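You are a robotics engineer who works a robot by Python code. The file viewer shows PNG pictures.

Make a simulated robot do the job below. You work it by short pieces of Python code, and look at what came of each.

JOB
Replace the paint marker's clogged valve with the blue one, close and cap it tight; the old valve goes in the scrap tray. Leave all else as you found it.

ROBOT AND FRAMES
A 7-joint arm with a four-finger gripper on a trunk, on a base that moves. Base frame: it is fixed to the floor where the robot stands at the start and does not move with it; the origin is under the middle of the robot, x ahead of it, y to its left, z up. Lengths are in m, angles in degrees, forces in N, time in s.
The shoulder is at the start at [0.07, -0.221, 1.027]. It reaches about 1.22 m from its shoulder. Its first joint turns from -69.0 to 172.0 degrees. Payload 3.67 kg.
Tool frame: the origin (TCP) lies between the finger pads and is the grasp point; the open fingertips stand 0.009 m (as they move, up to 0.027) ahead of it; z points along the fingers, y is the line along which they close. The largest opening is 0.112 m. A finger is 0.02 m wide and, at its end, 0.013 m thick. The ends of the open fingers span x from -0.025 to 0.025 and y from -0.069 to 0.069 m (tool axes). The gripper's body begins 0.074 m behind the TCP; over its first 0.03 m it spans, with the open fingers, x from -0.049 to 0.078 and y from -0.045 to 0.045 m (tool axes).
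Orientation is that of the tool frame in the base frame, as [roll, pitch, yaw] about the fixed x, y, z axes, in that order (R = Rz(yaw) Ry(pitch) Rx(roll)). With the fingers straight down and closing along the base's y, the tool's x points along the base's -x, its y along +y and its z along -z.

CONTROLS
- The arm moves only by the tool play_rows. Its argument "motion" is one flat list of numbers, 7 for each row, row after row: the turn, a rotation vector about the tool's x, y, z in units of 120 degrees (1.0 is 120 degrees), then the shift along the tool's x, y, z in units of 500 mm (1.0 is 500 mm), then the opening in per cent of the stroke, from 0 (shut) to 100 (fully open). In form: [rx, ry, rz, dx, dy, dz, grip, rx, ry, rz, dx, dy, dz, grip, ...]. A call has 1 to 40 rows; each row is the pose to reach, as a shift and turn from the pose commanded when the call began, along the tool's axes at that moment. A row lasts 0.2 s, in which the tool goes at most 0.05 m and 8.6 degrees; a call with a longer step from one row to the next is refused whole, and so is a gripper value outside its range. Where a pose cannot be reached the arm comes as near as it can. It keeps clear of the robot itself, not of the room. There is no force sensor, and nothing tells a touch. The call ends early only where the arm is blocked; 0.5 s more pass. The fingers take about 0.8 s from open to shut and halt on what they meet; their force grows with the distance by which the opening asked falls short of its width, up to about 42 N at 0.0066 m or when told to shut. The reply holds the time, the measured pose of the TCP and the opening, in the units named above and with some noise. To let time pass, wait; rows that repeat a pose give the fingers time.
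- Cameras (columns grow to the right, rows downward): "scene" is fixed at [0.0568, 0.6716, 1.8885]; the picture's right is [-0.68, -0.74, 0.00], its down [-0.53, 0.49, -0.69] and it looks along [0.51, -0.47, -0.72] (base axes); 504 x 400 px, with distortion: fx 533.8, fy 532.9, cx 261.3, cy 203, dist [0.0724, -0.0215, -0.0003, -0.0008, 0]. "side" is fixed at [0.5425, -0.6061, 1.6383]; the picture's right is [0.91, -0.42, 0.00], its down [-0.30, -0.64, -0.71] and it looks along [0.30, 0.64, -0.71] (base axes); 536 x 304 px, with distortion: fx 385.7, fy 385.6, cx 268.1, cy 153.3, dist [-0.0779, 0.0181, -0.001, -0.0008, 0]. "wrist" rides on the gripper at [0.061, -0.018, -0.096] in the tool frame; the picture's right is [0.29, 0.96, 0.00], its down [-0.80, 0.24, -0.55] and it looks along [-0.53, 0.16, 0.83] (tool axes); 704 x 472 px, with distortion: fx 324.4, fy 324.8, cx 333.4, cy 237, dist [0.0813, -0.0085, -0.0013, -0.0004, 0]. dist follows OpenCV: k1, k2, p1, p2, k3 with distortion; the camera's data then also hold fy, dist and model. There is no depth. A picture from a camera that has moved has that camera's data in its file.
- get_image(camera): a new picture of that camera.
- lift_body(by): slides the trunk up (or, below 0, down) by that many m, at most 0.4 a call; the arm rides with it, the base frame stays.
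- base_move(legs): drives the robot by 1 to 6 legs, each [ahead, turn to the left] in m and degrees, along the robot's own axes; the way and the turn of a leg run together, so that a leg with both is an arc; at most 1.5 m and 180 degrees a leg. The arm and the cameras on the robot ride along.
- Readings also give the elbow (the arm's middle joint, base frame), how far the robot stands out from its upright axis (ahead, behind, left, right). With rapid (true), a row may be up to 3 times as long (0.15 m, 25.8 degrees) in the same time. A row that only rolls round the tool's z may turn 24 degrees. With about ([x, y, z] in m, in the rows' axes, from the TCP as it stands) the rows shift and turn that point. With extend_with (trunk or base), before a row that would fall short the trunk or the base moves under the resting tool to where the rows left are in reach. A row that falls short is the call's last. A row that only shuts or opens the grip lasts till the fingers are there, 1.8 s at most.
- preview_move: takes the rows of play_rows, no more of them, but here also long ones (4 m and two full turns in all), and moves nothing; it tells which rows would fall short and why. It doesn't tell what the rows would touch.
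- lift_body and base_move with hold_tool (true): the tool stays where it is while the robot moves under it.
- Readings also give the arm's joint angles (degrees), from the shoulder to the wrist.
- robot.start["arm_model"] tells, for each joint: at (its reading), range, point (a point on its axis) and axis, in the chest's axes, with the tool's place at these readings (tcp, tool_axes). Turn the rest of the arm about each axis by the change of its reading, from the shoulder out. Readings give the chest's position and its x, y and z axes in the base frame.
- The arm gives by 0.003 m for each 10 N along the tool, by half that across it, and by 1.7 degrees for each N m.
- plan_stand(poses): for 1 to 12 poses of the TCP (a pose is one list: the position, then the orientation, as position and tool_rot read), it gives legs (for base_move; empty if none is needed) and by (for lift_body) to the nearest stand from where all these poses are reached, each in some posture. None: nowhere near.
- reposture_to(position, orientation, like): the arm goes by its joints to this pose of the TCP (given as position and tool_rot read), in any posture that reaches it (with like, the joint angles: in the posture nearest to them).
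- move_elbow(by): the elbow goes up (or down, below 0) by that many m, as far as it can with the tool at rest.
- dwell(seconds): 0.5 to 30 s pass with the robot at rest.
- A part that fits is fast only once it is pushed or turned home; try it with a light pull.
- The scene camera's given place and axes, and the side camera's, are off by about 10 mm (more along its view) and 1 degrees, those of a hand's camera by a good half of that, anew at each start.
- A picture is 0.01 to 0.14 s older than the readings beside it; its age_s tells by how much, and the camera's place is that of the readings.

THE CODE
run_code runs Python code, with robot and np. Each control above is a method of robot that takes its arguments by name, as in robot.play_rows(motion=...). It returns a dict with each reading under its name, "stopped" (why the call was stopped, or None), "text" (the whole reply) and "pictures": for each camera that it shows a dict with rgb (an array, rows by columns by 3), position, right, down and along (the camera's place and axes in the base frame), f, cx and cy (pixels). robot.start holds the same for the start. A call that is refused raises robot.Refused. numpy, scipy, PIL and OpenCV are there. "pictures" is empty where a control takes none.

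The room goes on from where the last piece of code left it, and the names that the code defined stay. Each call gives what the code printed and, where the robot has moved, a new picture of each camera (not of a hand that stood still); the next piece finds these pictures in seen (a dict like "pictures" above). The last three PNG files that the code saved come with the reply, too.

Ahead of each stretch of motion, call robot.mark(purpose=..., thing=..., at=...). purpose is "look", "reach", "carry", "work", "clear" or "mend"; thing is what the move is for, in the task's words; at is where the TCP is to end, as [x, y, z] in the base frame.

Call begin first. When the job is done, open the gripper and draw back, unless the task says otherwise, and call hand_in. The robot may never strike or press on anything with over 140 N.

Request:
begin()

```text
The code runs in /workdir/runs/start0.
t: 0.0
position: [0.5778, -0.4536, 1.0778]
tool_rot: [-179.9, 0.1, 179.9]
opening: 0.1118
joint angles: [169.6, 3.7, -24.8, 112.1, 1.2, -56.9, -25.7]
elbow: [0.1962, -0.2702, 1.5298]
trunk travel left (down, up): [-0.475, 0.365]
robot x, y, heading: [0.0002, -0.001, -0.2]
stands out: [0.643, 0.28, 0.3, 0.532]
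chest position: [-0.0001, -0.0003, 1.028]
chest axes: [[1.0, 0.0, -0.0001], [0.0, 1.0, 0.0004], [0.0001, -0.0004, 1.0]]
at 0 s; pictures: scene, wrist, side
```

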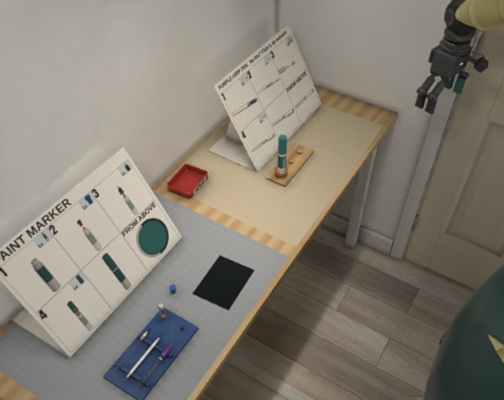

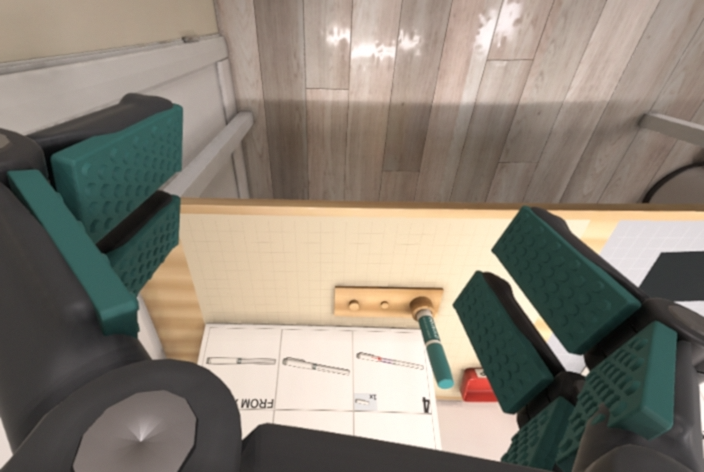

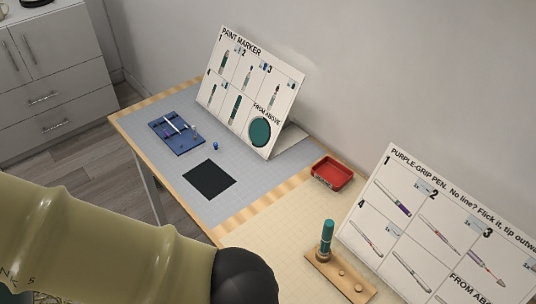

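```python
from PIL import Image
import cv2, os
print(robot.start.keys())
for k,v in robot.start.items():
    if k not in('pictures',): print(k, v)
P=robot.start['pictures']
for c,p in P.items():
    print(c,{k:(v if k!='rgb' else v.shape) for k,v in p.items()})
def crop(rgb,box,s,name):
    x0,y0,x1,y1=box
    im=Image.fromarray(rgb).crop(box).resize((int((x1-x0)*s),int((y1-y0)*s)),Image.LANCZOS)
    im.save(name)
crop(P['scene']['rgb'],(0,130,260,400),4,'a.png')
crop(P['scene']['rgb'],(150,10,400,230),4,'b.png')
crop(P['side']['rgb'],(120,10,360,210),5,'c.png')
```

```text
dict_keys(['stopped', 'text', 't', 'position', 'tool_rot', 'opening', 'joint angles', 'elbow', 'trunk travel left (down, up)', 'robot x, y, heading', 'stands out', 'chest position', 'chest axes', 'pictures', 'arm_model'])
stopped None
text t: 0.0
position: [0.5778, -0.4536, 1.0778]
tool_rot: [-179.9, 0.1, 179.9]
opening: 0.1118
joint angles: [169.6, 3.7, -24.8, 112.1, 1.2, -56.9, -25.7]
elbow: [0.1962, -0.2702, 1.5298]
trunk travel left (down, up): [-0.475, 0.365]
robot x, y, heading: [0.0002, -0.001, -0.2]
stands out: [0.643, 0.28, 0.3, 0.532]
chest position: [-0.0001, -0.0003, 1.028]
chest axes: [[1.0, 0.0, -0.0001], [0.0, 1.0, 0.0004], [0.0001, -0.0004, 1.0]]
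t 0.0
position [0.5778, -0.4536, 1.0778]
tool_rot [-179.9, 0.1, 179.9]
opening 0.1118
joint angles [169.6, 3.7, -24.8, 112.1, 1.2, -56.9, -25.7]
elbow [0.1962, -0.2702, 1.5298]
trunk travel left (down, up) [-0.475, 0.365]
robot x, y, heading [0.0002, -0.001, -0.2]
stands out [0.643, 0.28, 0.3, 0.532]
chest position [-0.0001, -0.0003, 1.028]
chest axes [[1.0, 0.0, -0.0001], [0.0, 1.0, 0.0004], [0.0001, -0.0004, 1.0]]
arm_model {'at': [169.6, 3.68, -24.8, 112.06, 1.23, -56.9, -25.73], 'range': [[-66.0, 170.0], [-23.0, 147.0], [-147.0, 147.0], [2.0, 144.0], [-164.0, 164.0], [-115.0, 115.0], [-172.0, 172.0]], 'point': [[0.0699, -0.1358, 0.0001], [0.0699, -0.2211, 0.0002], [0.098, -0.231, 0.1533], [0.196, -0.2695, 0.5036], [0.3303, -0.3334, 0.4506], [0.5768, -0.4522, 0.2727], [0.5769, -0.4523, 0.2177]], 'axis': [[0.0, -1.0, 0.0004], [0.9836, -0.0001, -0.1805], [0.1801, -0.0637, 0.9816], [0.4231, 0.9059, -0.0188], [0.7553, -0.3641, -0.5449], [-0.4337, -0.901, 0.0008], [0.001, -0.0013, -1.0]], 'slides': [False, False, False, False, False, False, False], 'tcp': [0.5771, -0.4525, 0.0512], 'tool_axes': [[-1.0, -0.0005, -0.001], [-0.0005, 1.0, -0.0013], [0.001, -0.0013, -1.0]]}
scene {'position': array([0.0568, 0.6716, 1.8885]), 'right': array([-0.6768, -0.7362,  0.    ]), 'down': array([-0.5324,  0.4894, -0.6907]), 'along': array([ 0.5085, -0.4675, -0.7231]), 'f': 533.8, 'cx': 261.3, 'cy': 203.0, 'fy': 532.9, 'dist': array([ 0.0724, -0.0215, -0.0003, -0.0008,  0.    ]), 'model': 'radial', 'age_s': 0.025, 'rgb': (400, 504, 3)}
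wrist {'position': array([ 0.5164, -0.4731,  1.1761]), 'right': array([-0.2885,  0.9575, -0.0011]), 'down': array([0.7967, 0.2407, 0.5543]), 'along': array([ 0.531 ,  0.1592, -0.8323]), 'f': 324.4, 'cx': 333.4, 'cy': 237.0, 'fy': 324.8, 'dist': array([ 0.0813, -0.0085, -0.0013, -0.0004,  0.    ]), 'model': 'radial', 'age_s': 0.025, 'rgb': (472, 704, 3)}
side {'position': array([ 0.5425, -0.6061,  1.6383]), 'right': array([ 0.9073, -0.4204,  0.    ]), 'down': array([-0.2971, -0.6412, -0.7075]), 'along': array([ 0.2975,  0.6419, -0.7067]), 'f': 385.7, 'cx': 268.1, 'cy': 153.3, 'fy': 385.6, 'dist': array([-0.0779,  0.0181, -0.001 , -0.0008,  0.    ]), 'model': 'radial', 'age_s': 0.046, 'rgb': (304, 536, 3)}
at 0 s; pictures: a.png, b.png, c.png
```

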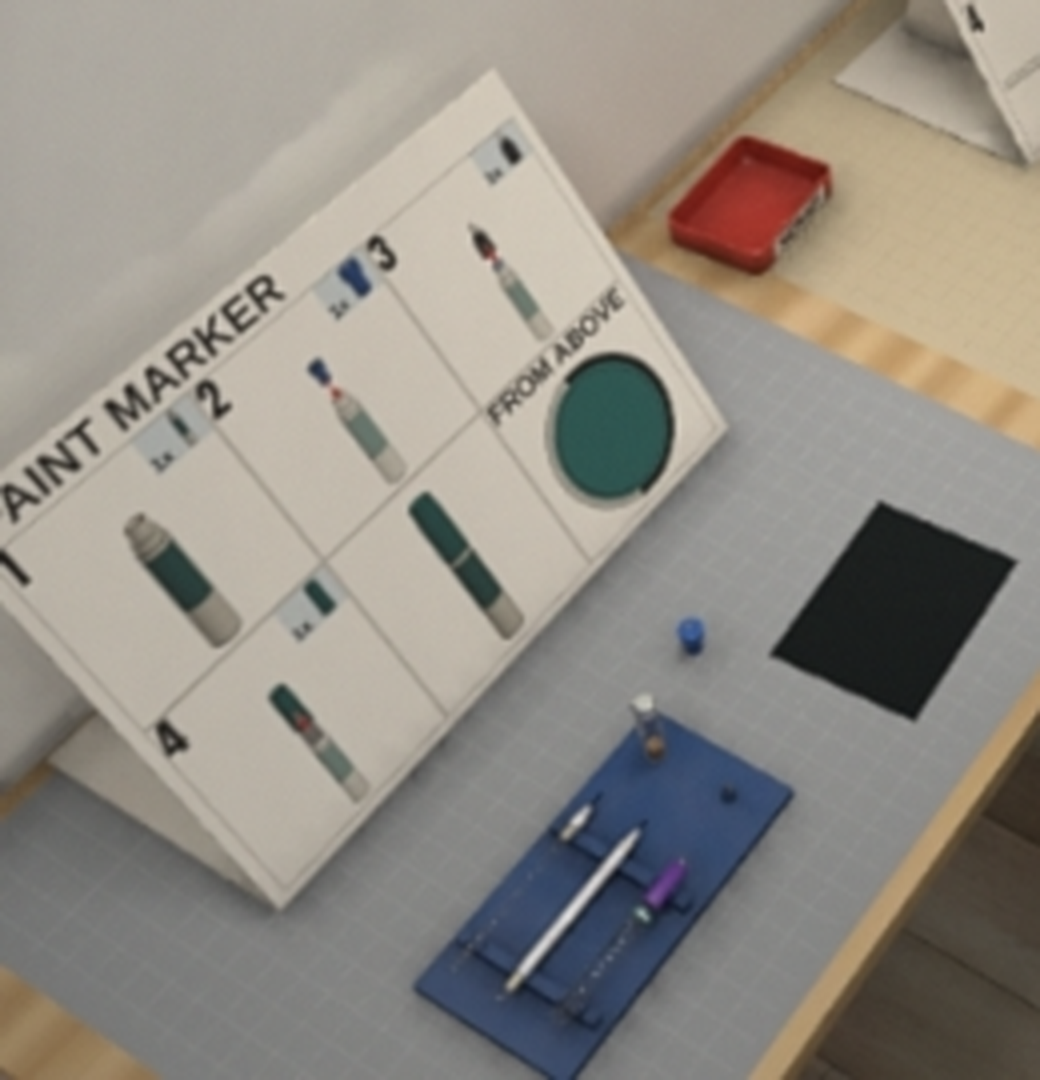

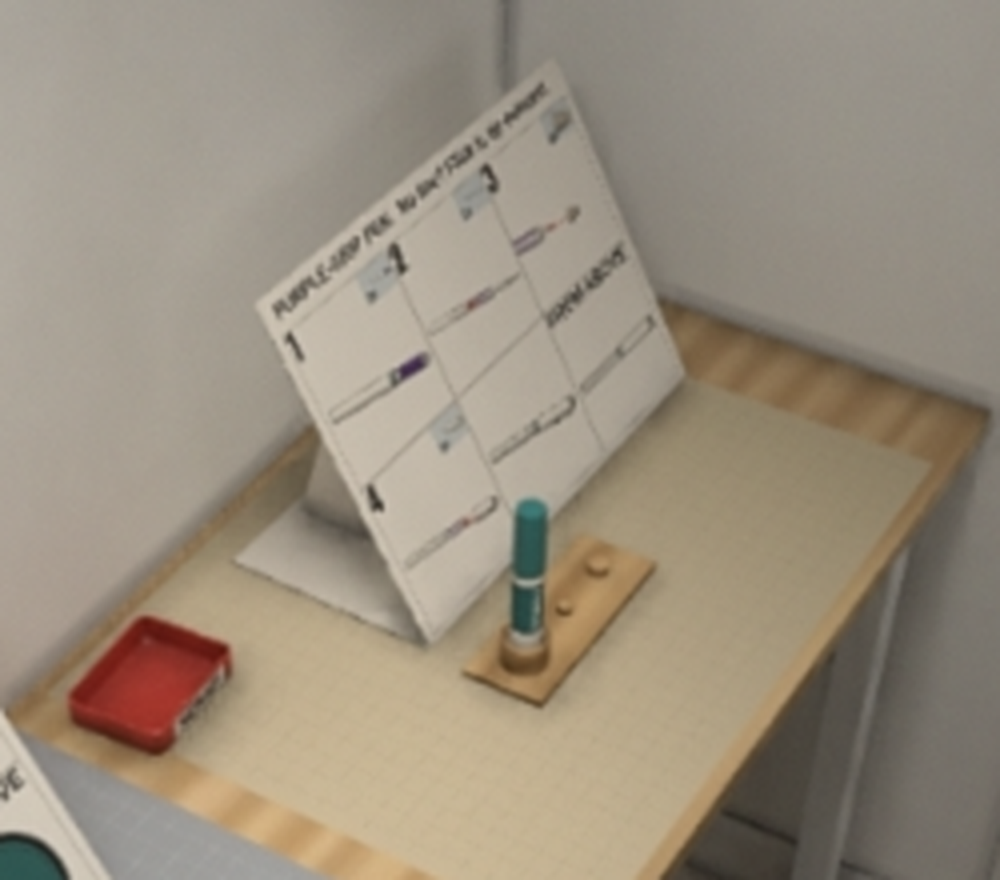

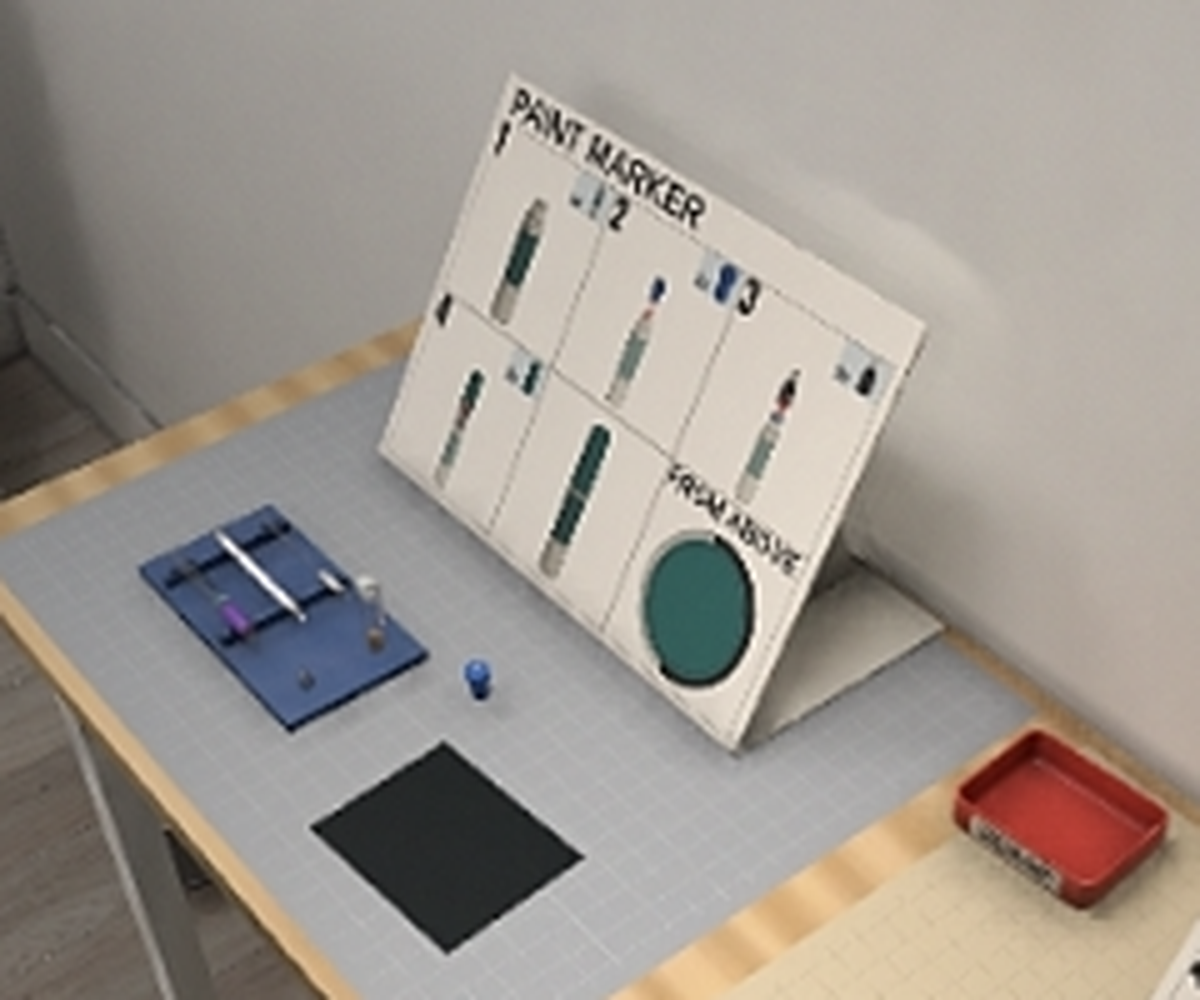

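```python
from scipy.spatial.transform import Rotation as Rot
from scipy.optimize import least_squares
def grab(cam,n=8):
    acc=[];last=None
    for i in range(n):
        r=robot.get_image(camera=cam); last=r['pictures'][cam]; acc.append(last['rgb'].astype(float))
    p=dict(last); p['rgb']=np.clip(np.mean(acc,0)+.5,0,255).astype(np.uint8); p['read']={k:v for k,v in r.items() if k!='pictures'}
    return p
def K(p): return np.array([[p['f'],0,p['cx']],[0,p['fy'],p['cy']],[0,0,1.]])
def Rc(p):
    M=np.array([p['right'],p['down'],p['along']]).T
    u,s,vt=np.linalg.svd(M); return u@vt
def ray(p,uv):
    x=cv2.undistortPointsIter(np.array([[uv]],float),K(p),np.array(p['dist']),None,None,(3,100,1e-10))[0,0]
    d=Rc(p)@np.array([x[0],x[1],1]); return np.array(p['position']),d/np.linalg.norm(d)
def proj(p,X):
    X=np.atleast_2d(np.array(X,float)); Xc=(X-p['position'])@Rc(p)
    return cv2.projectPoints(Xc,np.zeros(3),np.zeros(3),K(p),np.array(p['dist']))[0][:,0]
def onz(p,uv,z):
    o,d=ray(p,uv); return o+d*(z-o[2])/d[2]
def tri(*obs):
    A=np.zeros((3,3));b=np.zeros(3);rs=[ray(p,uv) for p,uv in obs]
    for o,d in rs:
        M=np.eye(3)-np.outer(d,d);A+=M;b+=M@o
    X=np.linalg.solve(A,b)
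    return X,[round(float(np.linalg.norm(np.cross(X-o,d))),4) for o,d in rs]
from PIL import ImageDraw
def crop(rgb,box,s,name,grid=10,pts=None,gain=1,gamma=1):
    x0,y0,x1,y1=box
    a=(np.clip((rgb/255.)**gamma*gain,0,1)*255).astype(np.uint8)
    im=Image.fromarray(a).crop(box).resize((int((x1-x0)*s),int((y1-y0)*s)),Image.BICUBIC)
    d=ImageDraw.Draw(im)
    if grid:
        for x in range((x0+grid-1)//grid*grid,x1,grid):
            X=(x-x0+.5)*s; d.line([(X,0),(X,8)],fill=(255,255,0)); d.text((X+2,8),str(x),fill=(255,0,0))
        for y in range((y0+grid-1)//grid*grid,y1,grid):
            Y=(y-y0+.5)*s; d.line([(0,Y),(8,Y)],fill=(255,255,0)); d.text((10,Y-5),str(y),fill=(255,0,0))
    if pts is not None:
        for u,v in pts:
            X=(u-x0+.5)*s;Y=(v-y0+.5)*s; d.ellipse([X-1.5,Y-1.5,X+1.5,Y+1.5],fill=(255,0,255))
    im.save(name)
S0=grab('scene',10);D0=grab('side',10);W0=grab('wrist',10)
print(W0['read']['t'])
crop(S0['rgb'],(255,125,325,195),14,'a.png')
crop(D0['rgb'],(295,210,385,304),11,'b.png')
crop(W0['rgb'],(320,270,500,420),6,'c.png')
```

```text
Traceback (most recent call last):
  File "code2", line 44, in <module>
    print(W0['read']['t'])
          ~~~~~~~~~~^^^^^
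KeyError: 't'
at 0 s; pictures: none, as the robot has not moved
```

```python
print(W0['read'])
crop(S0['rgb'],(255,125,325,195),14,'a.png')
crop(D0['rgb'],(295,210,385,304),11,'b.png')
crop(W0['rgb'],(320,270,500,420),6,'c.png')
```

```text
{'stopped': None, 'text': 'taken', 'taken': ''}
at 0 s; pictures: a.png, b.png, c.png
```

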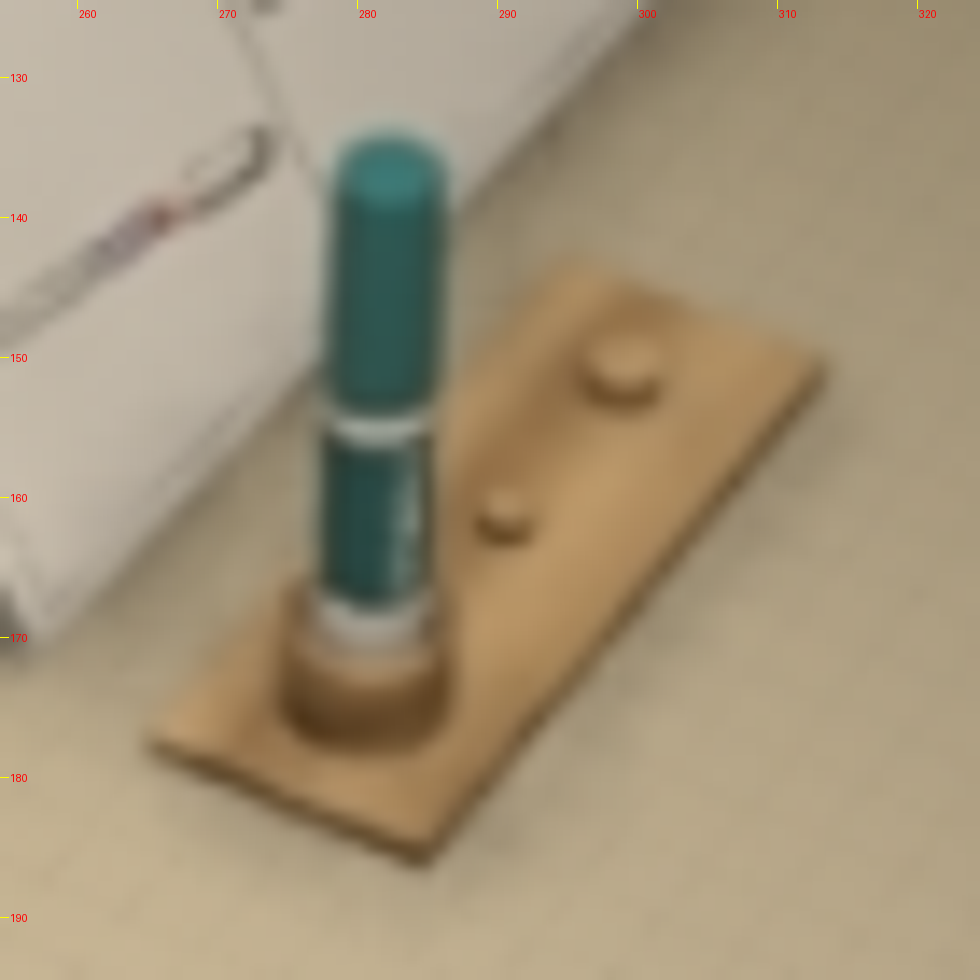

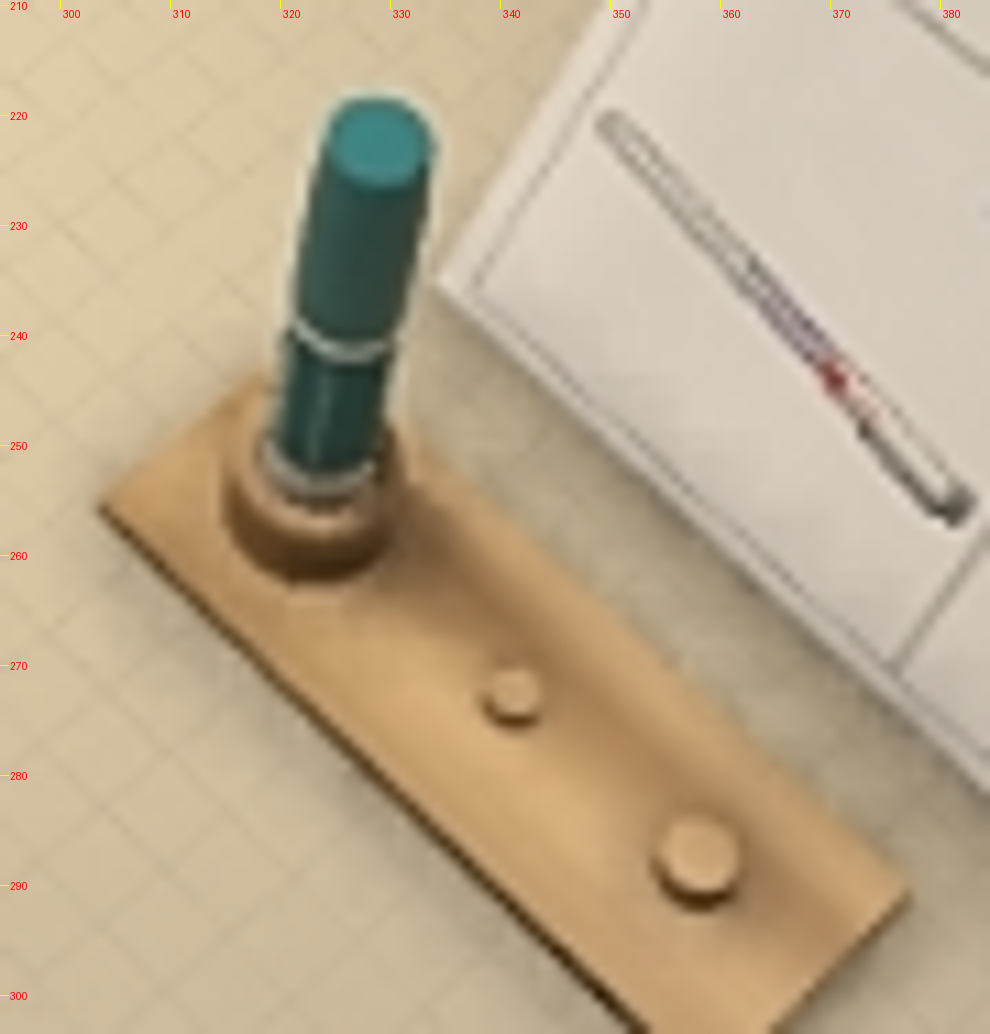

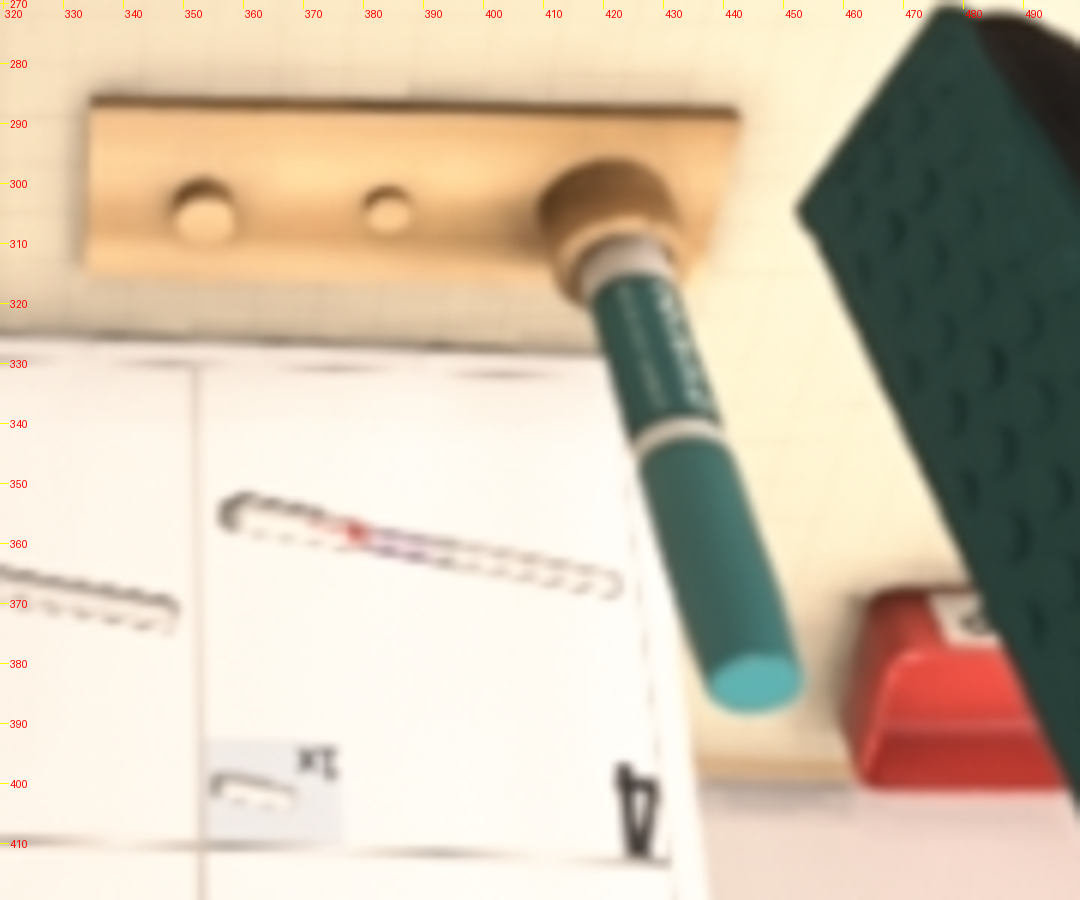

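```python
print('top',tri((S0,(282.3,136.9)),(D0,(329,222.5)),(W0,(445.3,383.3))))
print('top',tri((S0,(282.3,136.9)),(D0,(329,222.5))))
print('peg1',tri((S0,(290.5,160.7)),(D0,(341.3,272.5)),(W0,(384,305.2))))
print('peg2',tri((S0,(299,150.3)),(D0,(358,287.2)),(W0,(353.4,305.8))))
print('valve',tri((S0,(172.5,287.5)),(D0,(215,144))))
def rect(p,quad,name,W=1200,H=900):
    M=cv2.getPerspectiveTransform(np.float32([[0,0],[W,0],[W,H],[0,H]]),np.float32(quad))
    im=cv2.warpPerspective(p['rgb'],M,(W,H),flags=cv2.INTER_CUBIC|cv2.WARP_INVERSE_MAP)
    Image.fromarray(im).save(name)
rect(S0,[(-17,258),(123,147),(182,237),(69.5,357)],'a.png')
rect(D0,[(222,24.5),(305,74),(267,160),(195.5,100)],'b.png')
crop(S0['rgb'],(150,270,200,330),16,'c.png')
```

```text
top (array([ 0.89604813, -0.19186373,  0.8953883 ]), [0.0108, 0.008, 0.0035])
top (array([ 0.89721834, -0.19292084,  0.89668919]), [0.0093, 0.0093])
peg1 (array([ 0.91537955, -0.25669867,  0.74744451]), [0.0148, 0.0087, 0.0063])
peg2 (array([ 0.93067935, -0.31026396,  0.75000657]), [0.0147, 0.0089, 0.0061])
valve (array([0.77660962, 0.30783235, 0.76136392]), [0.0059, 0.0059])
at 0 s; pictures: a.png, b.png, c.png
```

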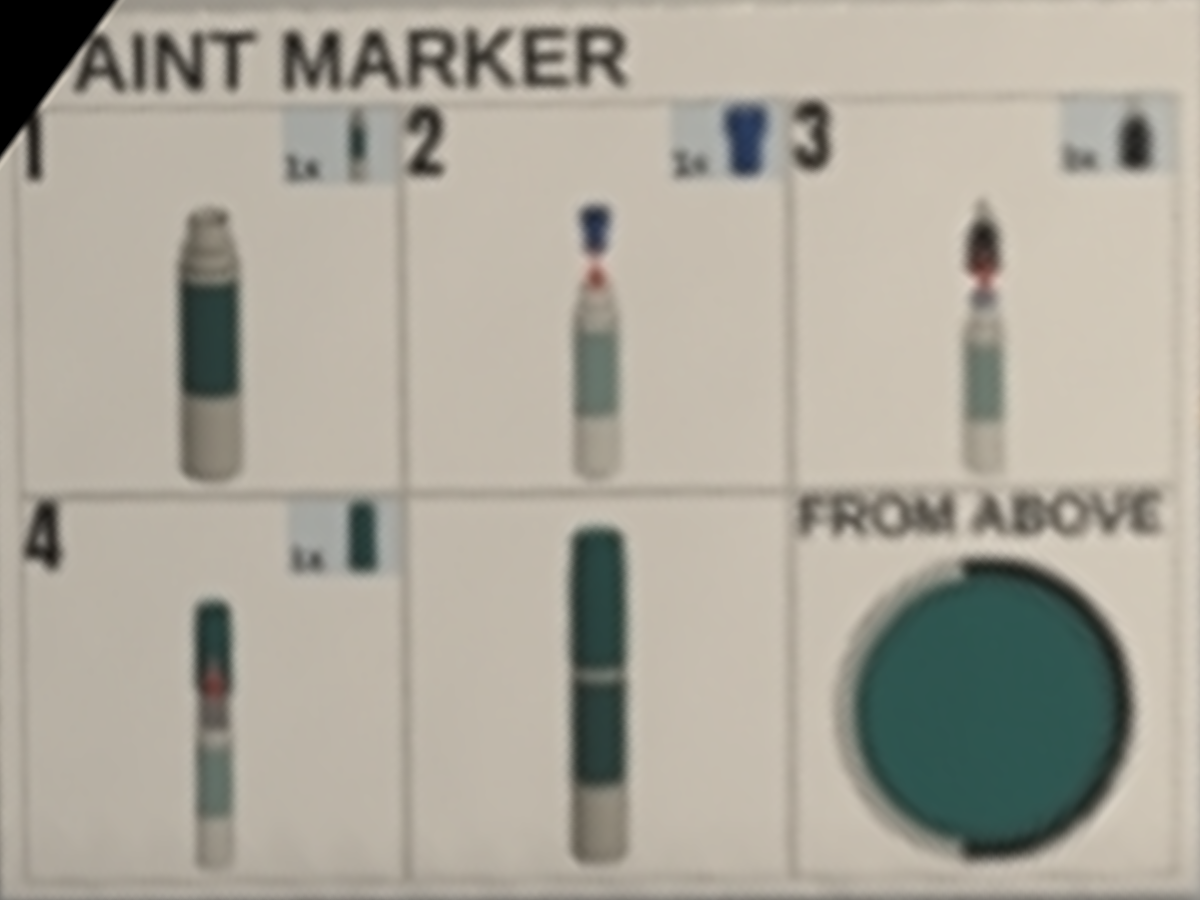

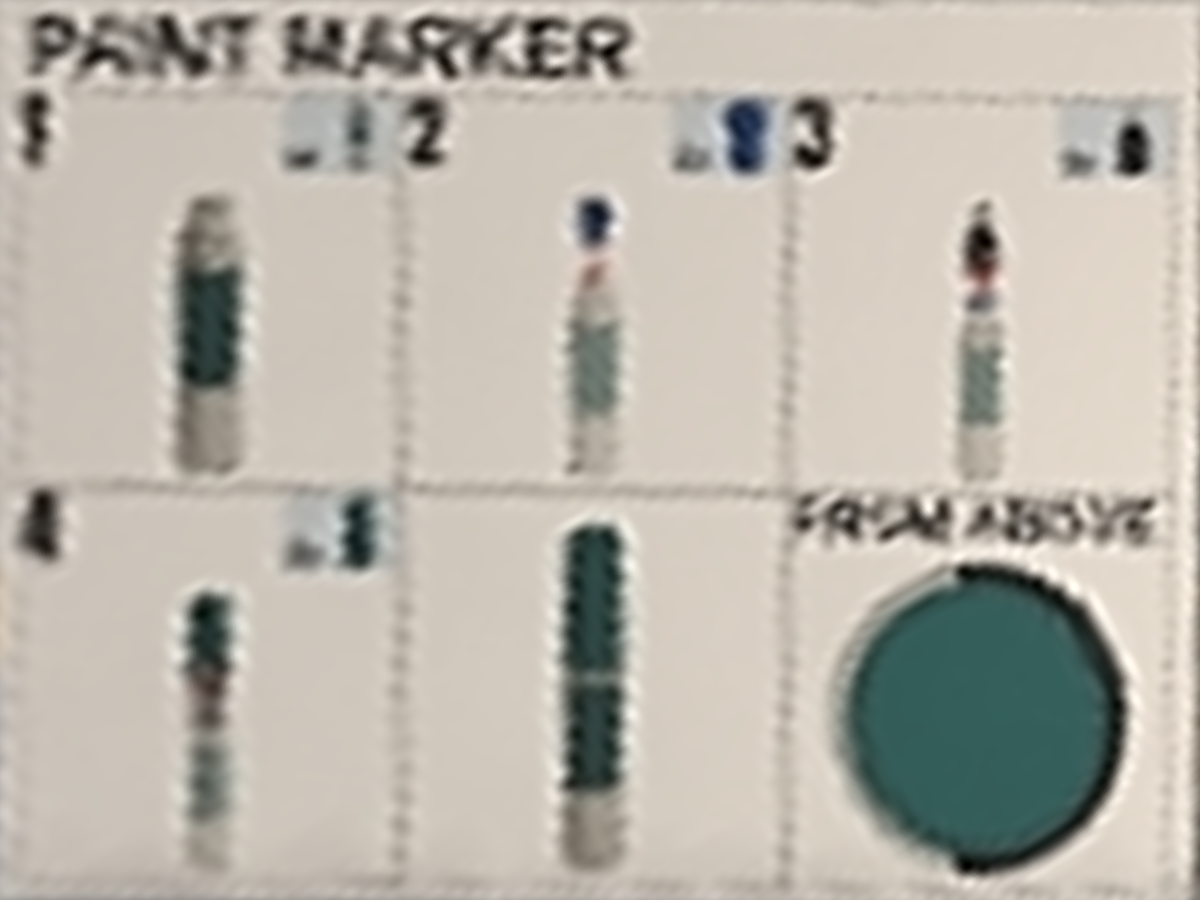

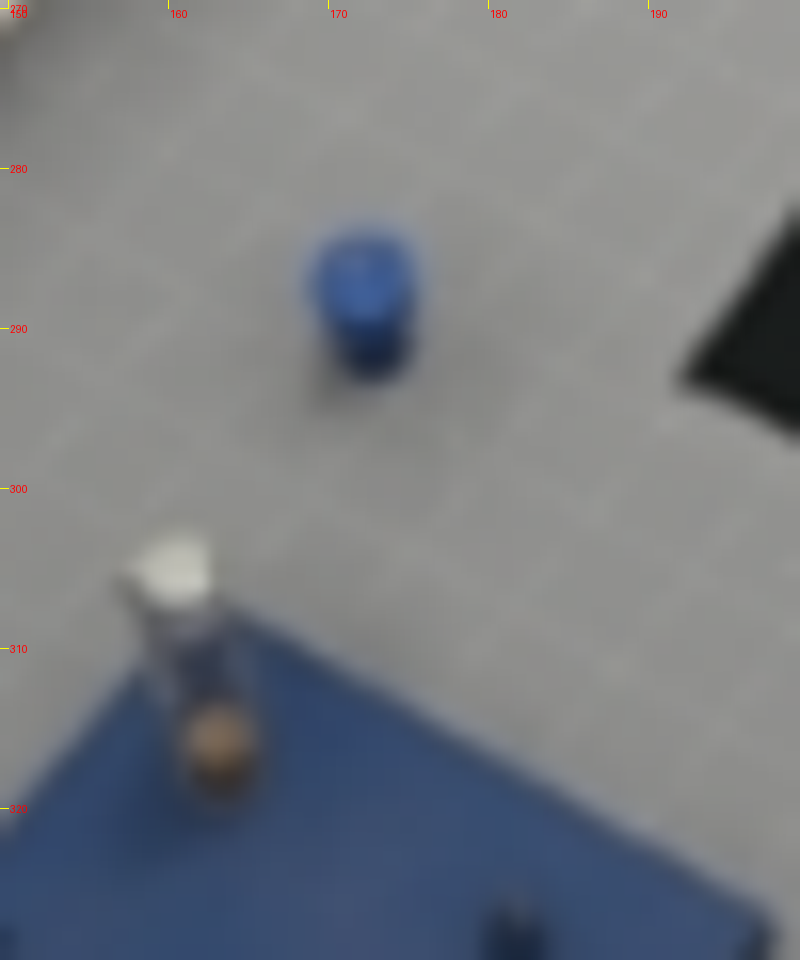

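```python
def poseT(pos,rot):
    T=np.eye(4);T[:3,:3]=Rot.from_euler('xyz',rot,degrees=True).as_matrix();T[:3,3]=pos;return T
T0=poseT(robot.start['position'],robot.start['tool_rot'])
pts=[]
for x in(-.025,-.005,.005,.025):
    for y in(-.056,.056):
        pts.append((T0@[x,y,.009,1])[:3])
pts.append(T0[:3,3])
uv=proj(W0,pts);print(uv)
print(T0[:3,:3].T@(W0['position']-T0[:3,3]),T0[:3,:3].T@Rc(W0))
crop(W0['rgb'],(0,70,260,370),4,'a.png',grid=20,pts=uv,gamma=.7)
crop(W0['rgb'],(430,180,704,472),4,'b.png',grid=20,pts=uv,gamma=.7)
crop(S0['rgb'],(400,0,504,130),8,'c.png',grid=20,gamma=.7,pts=proj(S0,pts))
```

```text
[[180.62249789 238.36834713]
 [438.81385776 298.38100001]
 [182.97686668 194.02775396]
 [461.11693337 264.90275022]
 [184.13717025 168.61814297]
 [473.78991587 246.09284566]
 [186.34954317 109.15293905]
 [503.08306392 203.14958536]
 [336.31580305 234.57311286]]
[ 0.06119421 -0.01977886 -0.09837258] [[ 0.29021273 -0.79727412 -0.52927361]
 [ 0.95696148  0.24112701  0.16150074]
 [-0.0011382  -0.55336403  0.83293875]]
at 0 s; pictures: a.png, b.png, c.png
```

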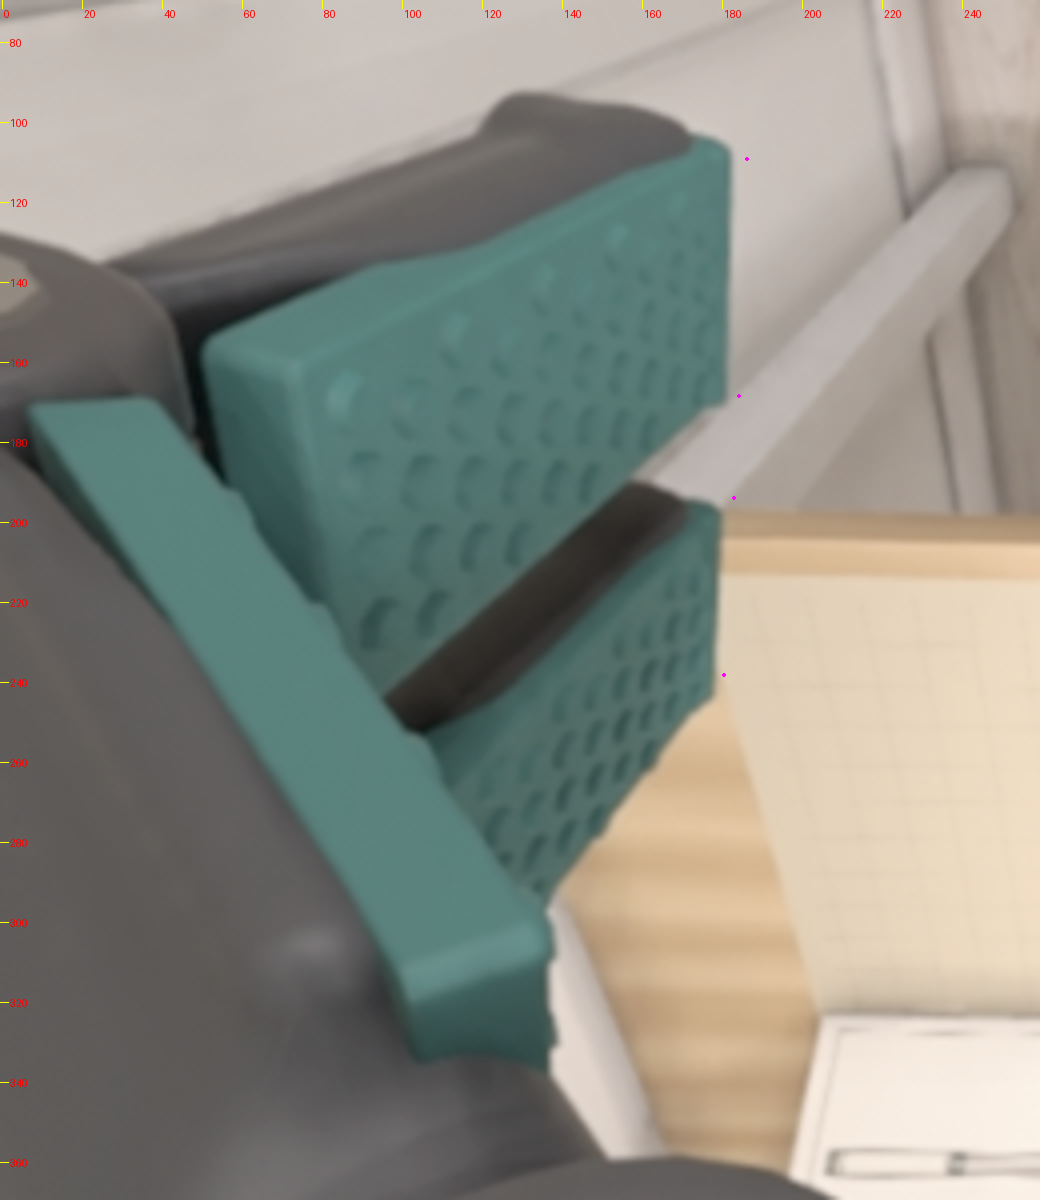

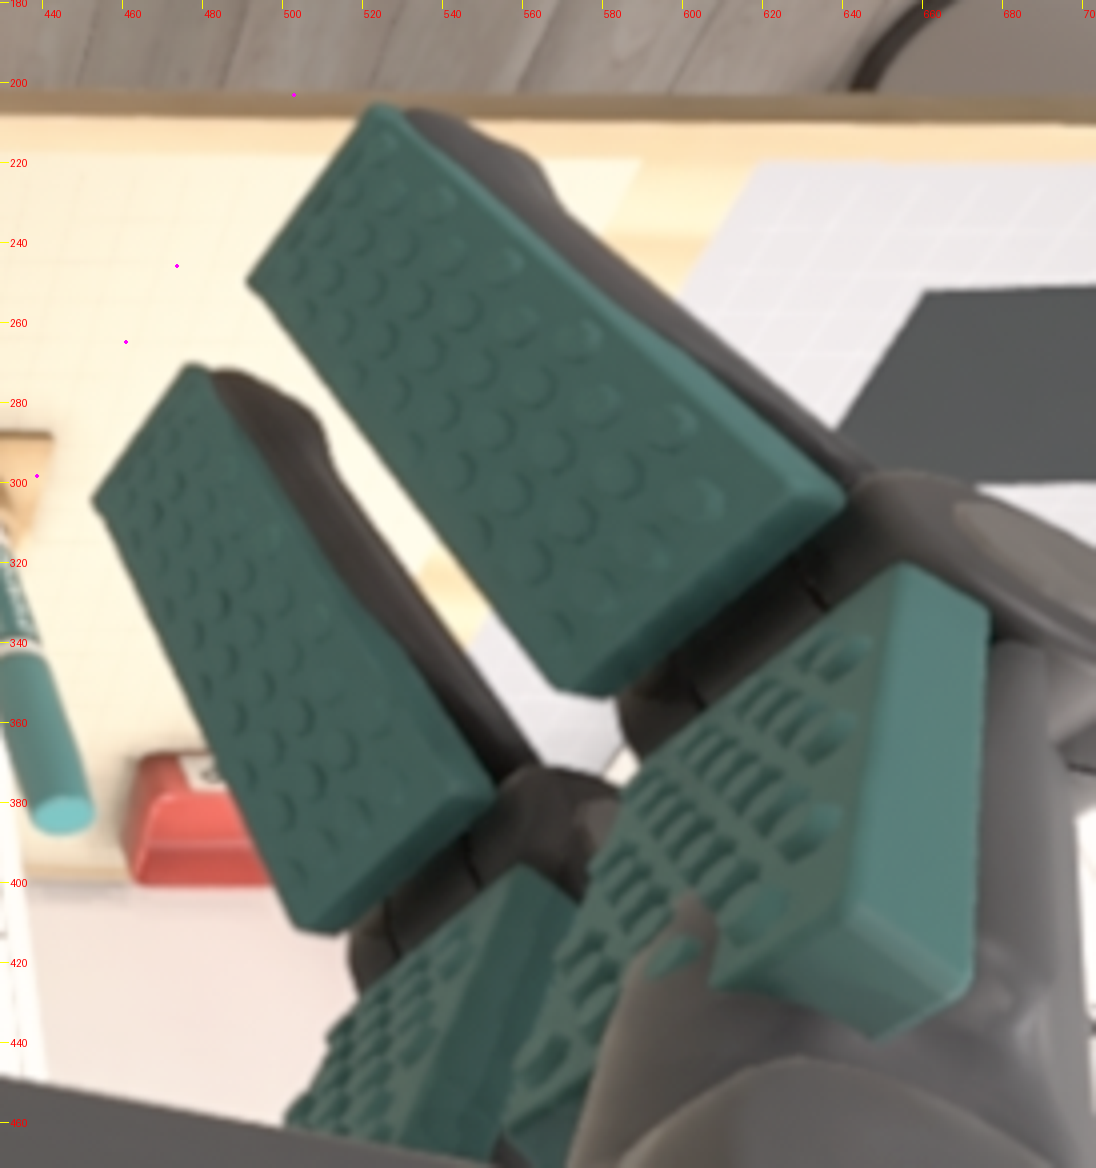

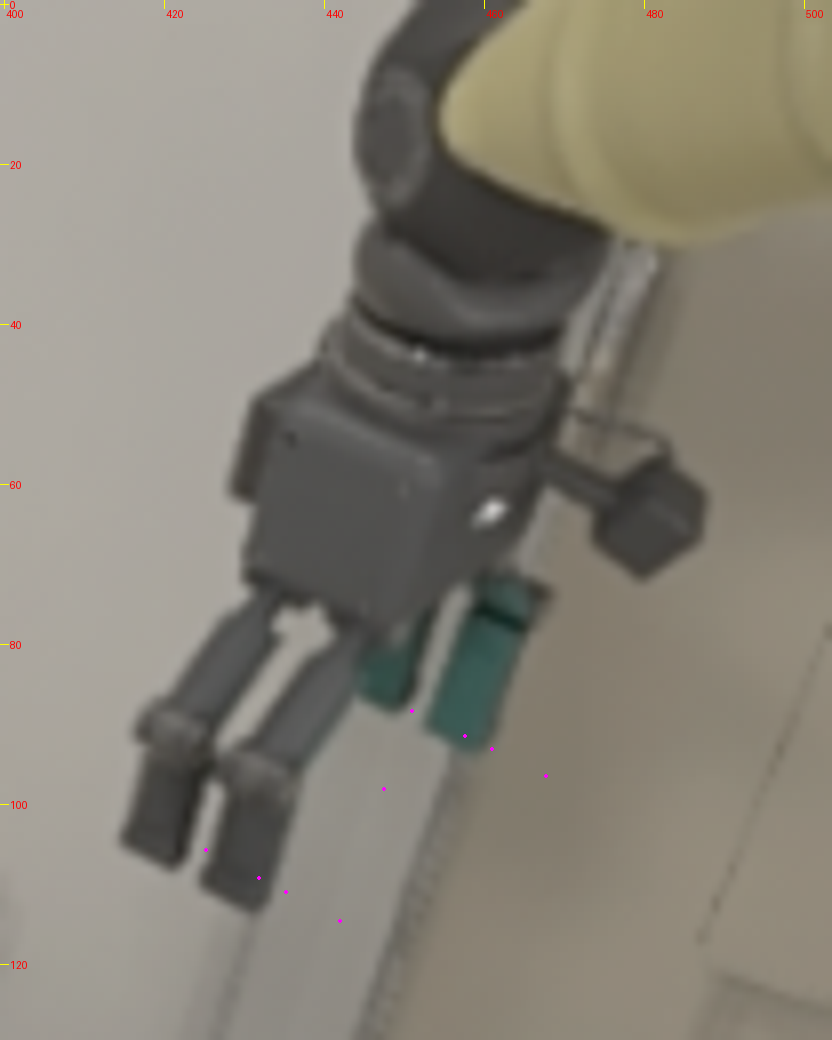

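```python
for i in range(5):
    r=robot.get_image(camera='wrist');p=r['pictures']['wrist'];print(p['position'],p['right'],p['along'],p['age_s'])
print(r.keys())
r=robot.preview_move(motion=[0,0,0,0,0,0.01,100]);print(r)
print([m for m in dir(robot) if not m.startswith('_')])
tipuv=np.array([(182,106.5),(181,171),(179.5,197),(178,243),(522.5,205.5),(491,249.5),(476.5,270.5),(452.5,304)])
tipX=np.array([(x,y,.009) for y in(-.056,.056) for x in(.025,.005,-.005,-.025)])
ok,rv,tv=cv2.solvePnP(tipX,tipuv,K(W0),W0['dist'],flags=cv2.SOLVEPNP_IPPE)
rv,tv=cv2.solvePnPRefineLM(tipX,tipuv,K(W0),W0['dist'],rv,tv)
Rm=cv2.Rodrigues(rv)[0];print(-Rm.T@tv.ravel(),Rm.T)
print(cv2.projectPoints(tipX,rv,tv,K(W0),W0['dist'])[0][:,0]-tipuv)
```

```text
[ 0.5164 -0.4731  1.1761] [-0.2885  0.9575 -0.0011] [ 0.531   0.1592 -0.8323] 0.025
[ 0.5164 -0.4731  1.1761] [-0.2885  0.9575 -0.0011] [ 0.531   0.1592 -0.8323] 0.025
[ 0.5164 -0.4731  1.1761] [-0.2885  0.9575 -0.0011] [ 0.531   0.1592 -0.8323] 0.025
[ 0.5164 -0.4731  1.1761] [-0.2885  0.9575 -0.0011] [ 0.531   0.1592 -0.8323] 0.025
[ 0.5164 -0.4731  1.1761] [-0.2885  0.9575 -0.0011] [ 0.531   0.1592 -0.8323] 0.025
dict_keys(['stopped', 'text', 'taken', 'pictures'])
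{'stopped': None, 'text': 'every row is in reach', 'every row is in reach': '', 'pictures': {}}
['Refused', 'start']
[ 0.05924553 -0.02086484 -0.09025654] [[ 0.28187837 -0.7919788  -0.54158486]
 [ 0.95944729  0.23405261  0.15709955]
 [ 0.00233984 -0.56390509  0.82583629]]
[[-0.26723868 -0.13629867]
 [-0.24763632 -0.63562866]
 [ 0.59510675  0.29731067]
 [ 0.59562272  0.74730908]
 [ 1.03806458 -0.78615656]
 [-0.66039387  0.74088016]
 [-0.31831774 -0.56944268]
 [-0.94786514  0.62201815]]
at 0 s; pictures: scene, wrist, side
```

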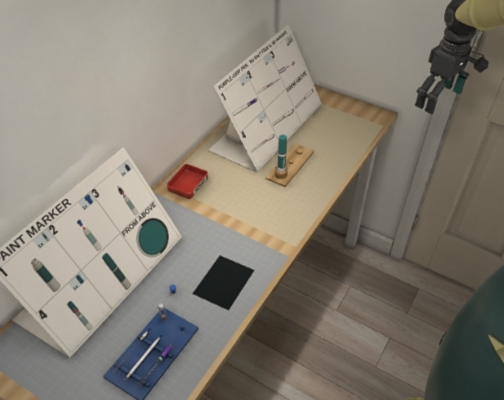

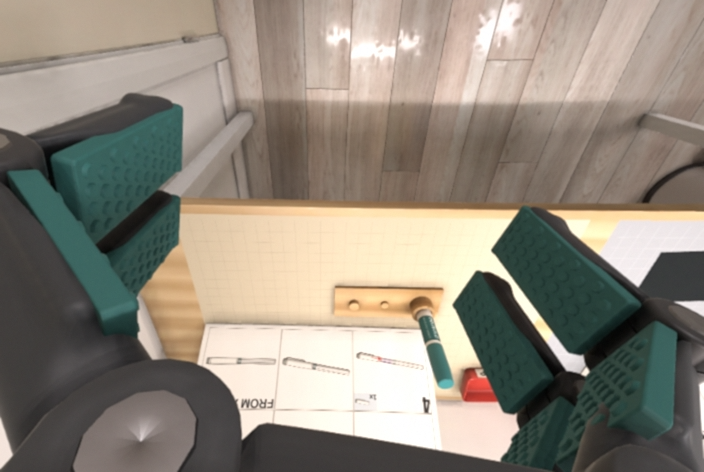

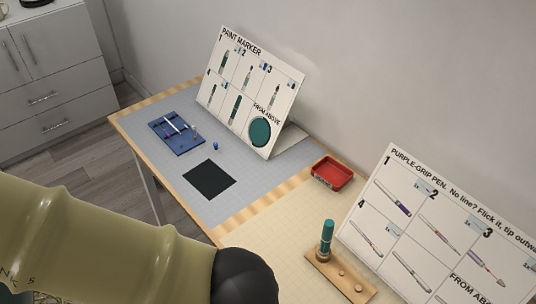

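```python
crop(S0['rgb'],(155,15,345,215),5,'a.png',grid=10)
crop(D0['rgb'],(296,130,536,304),5,'b.png',grid=10)
crop(D0['rgb'],(135,100,275,210),8,'c.png',grid=10)
for uv in [(184,200),(400,205),(590,208),(700,209)]: print('edge',onz(W0,uv,.74))
for uv in [(204,324),(420,329)]: print('board',onz(W0,uv,.74))
```

```text
edge [ 0.79580306 -0.61991401  0.74      ]
edge [ 0.71009688 -0.31019674  0.74      ]
edge [ 0.63768775 -0.04480058  0.74      ]
edge [0.59896037 0.0956058  0.74      ]
board [ 1.05954632 -0.57024621  0.74      ]
board [ 0.95316606 -0.16428969  0.74      ]
at 0 s; pictures: a.png, b.png, c.png
```

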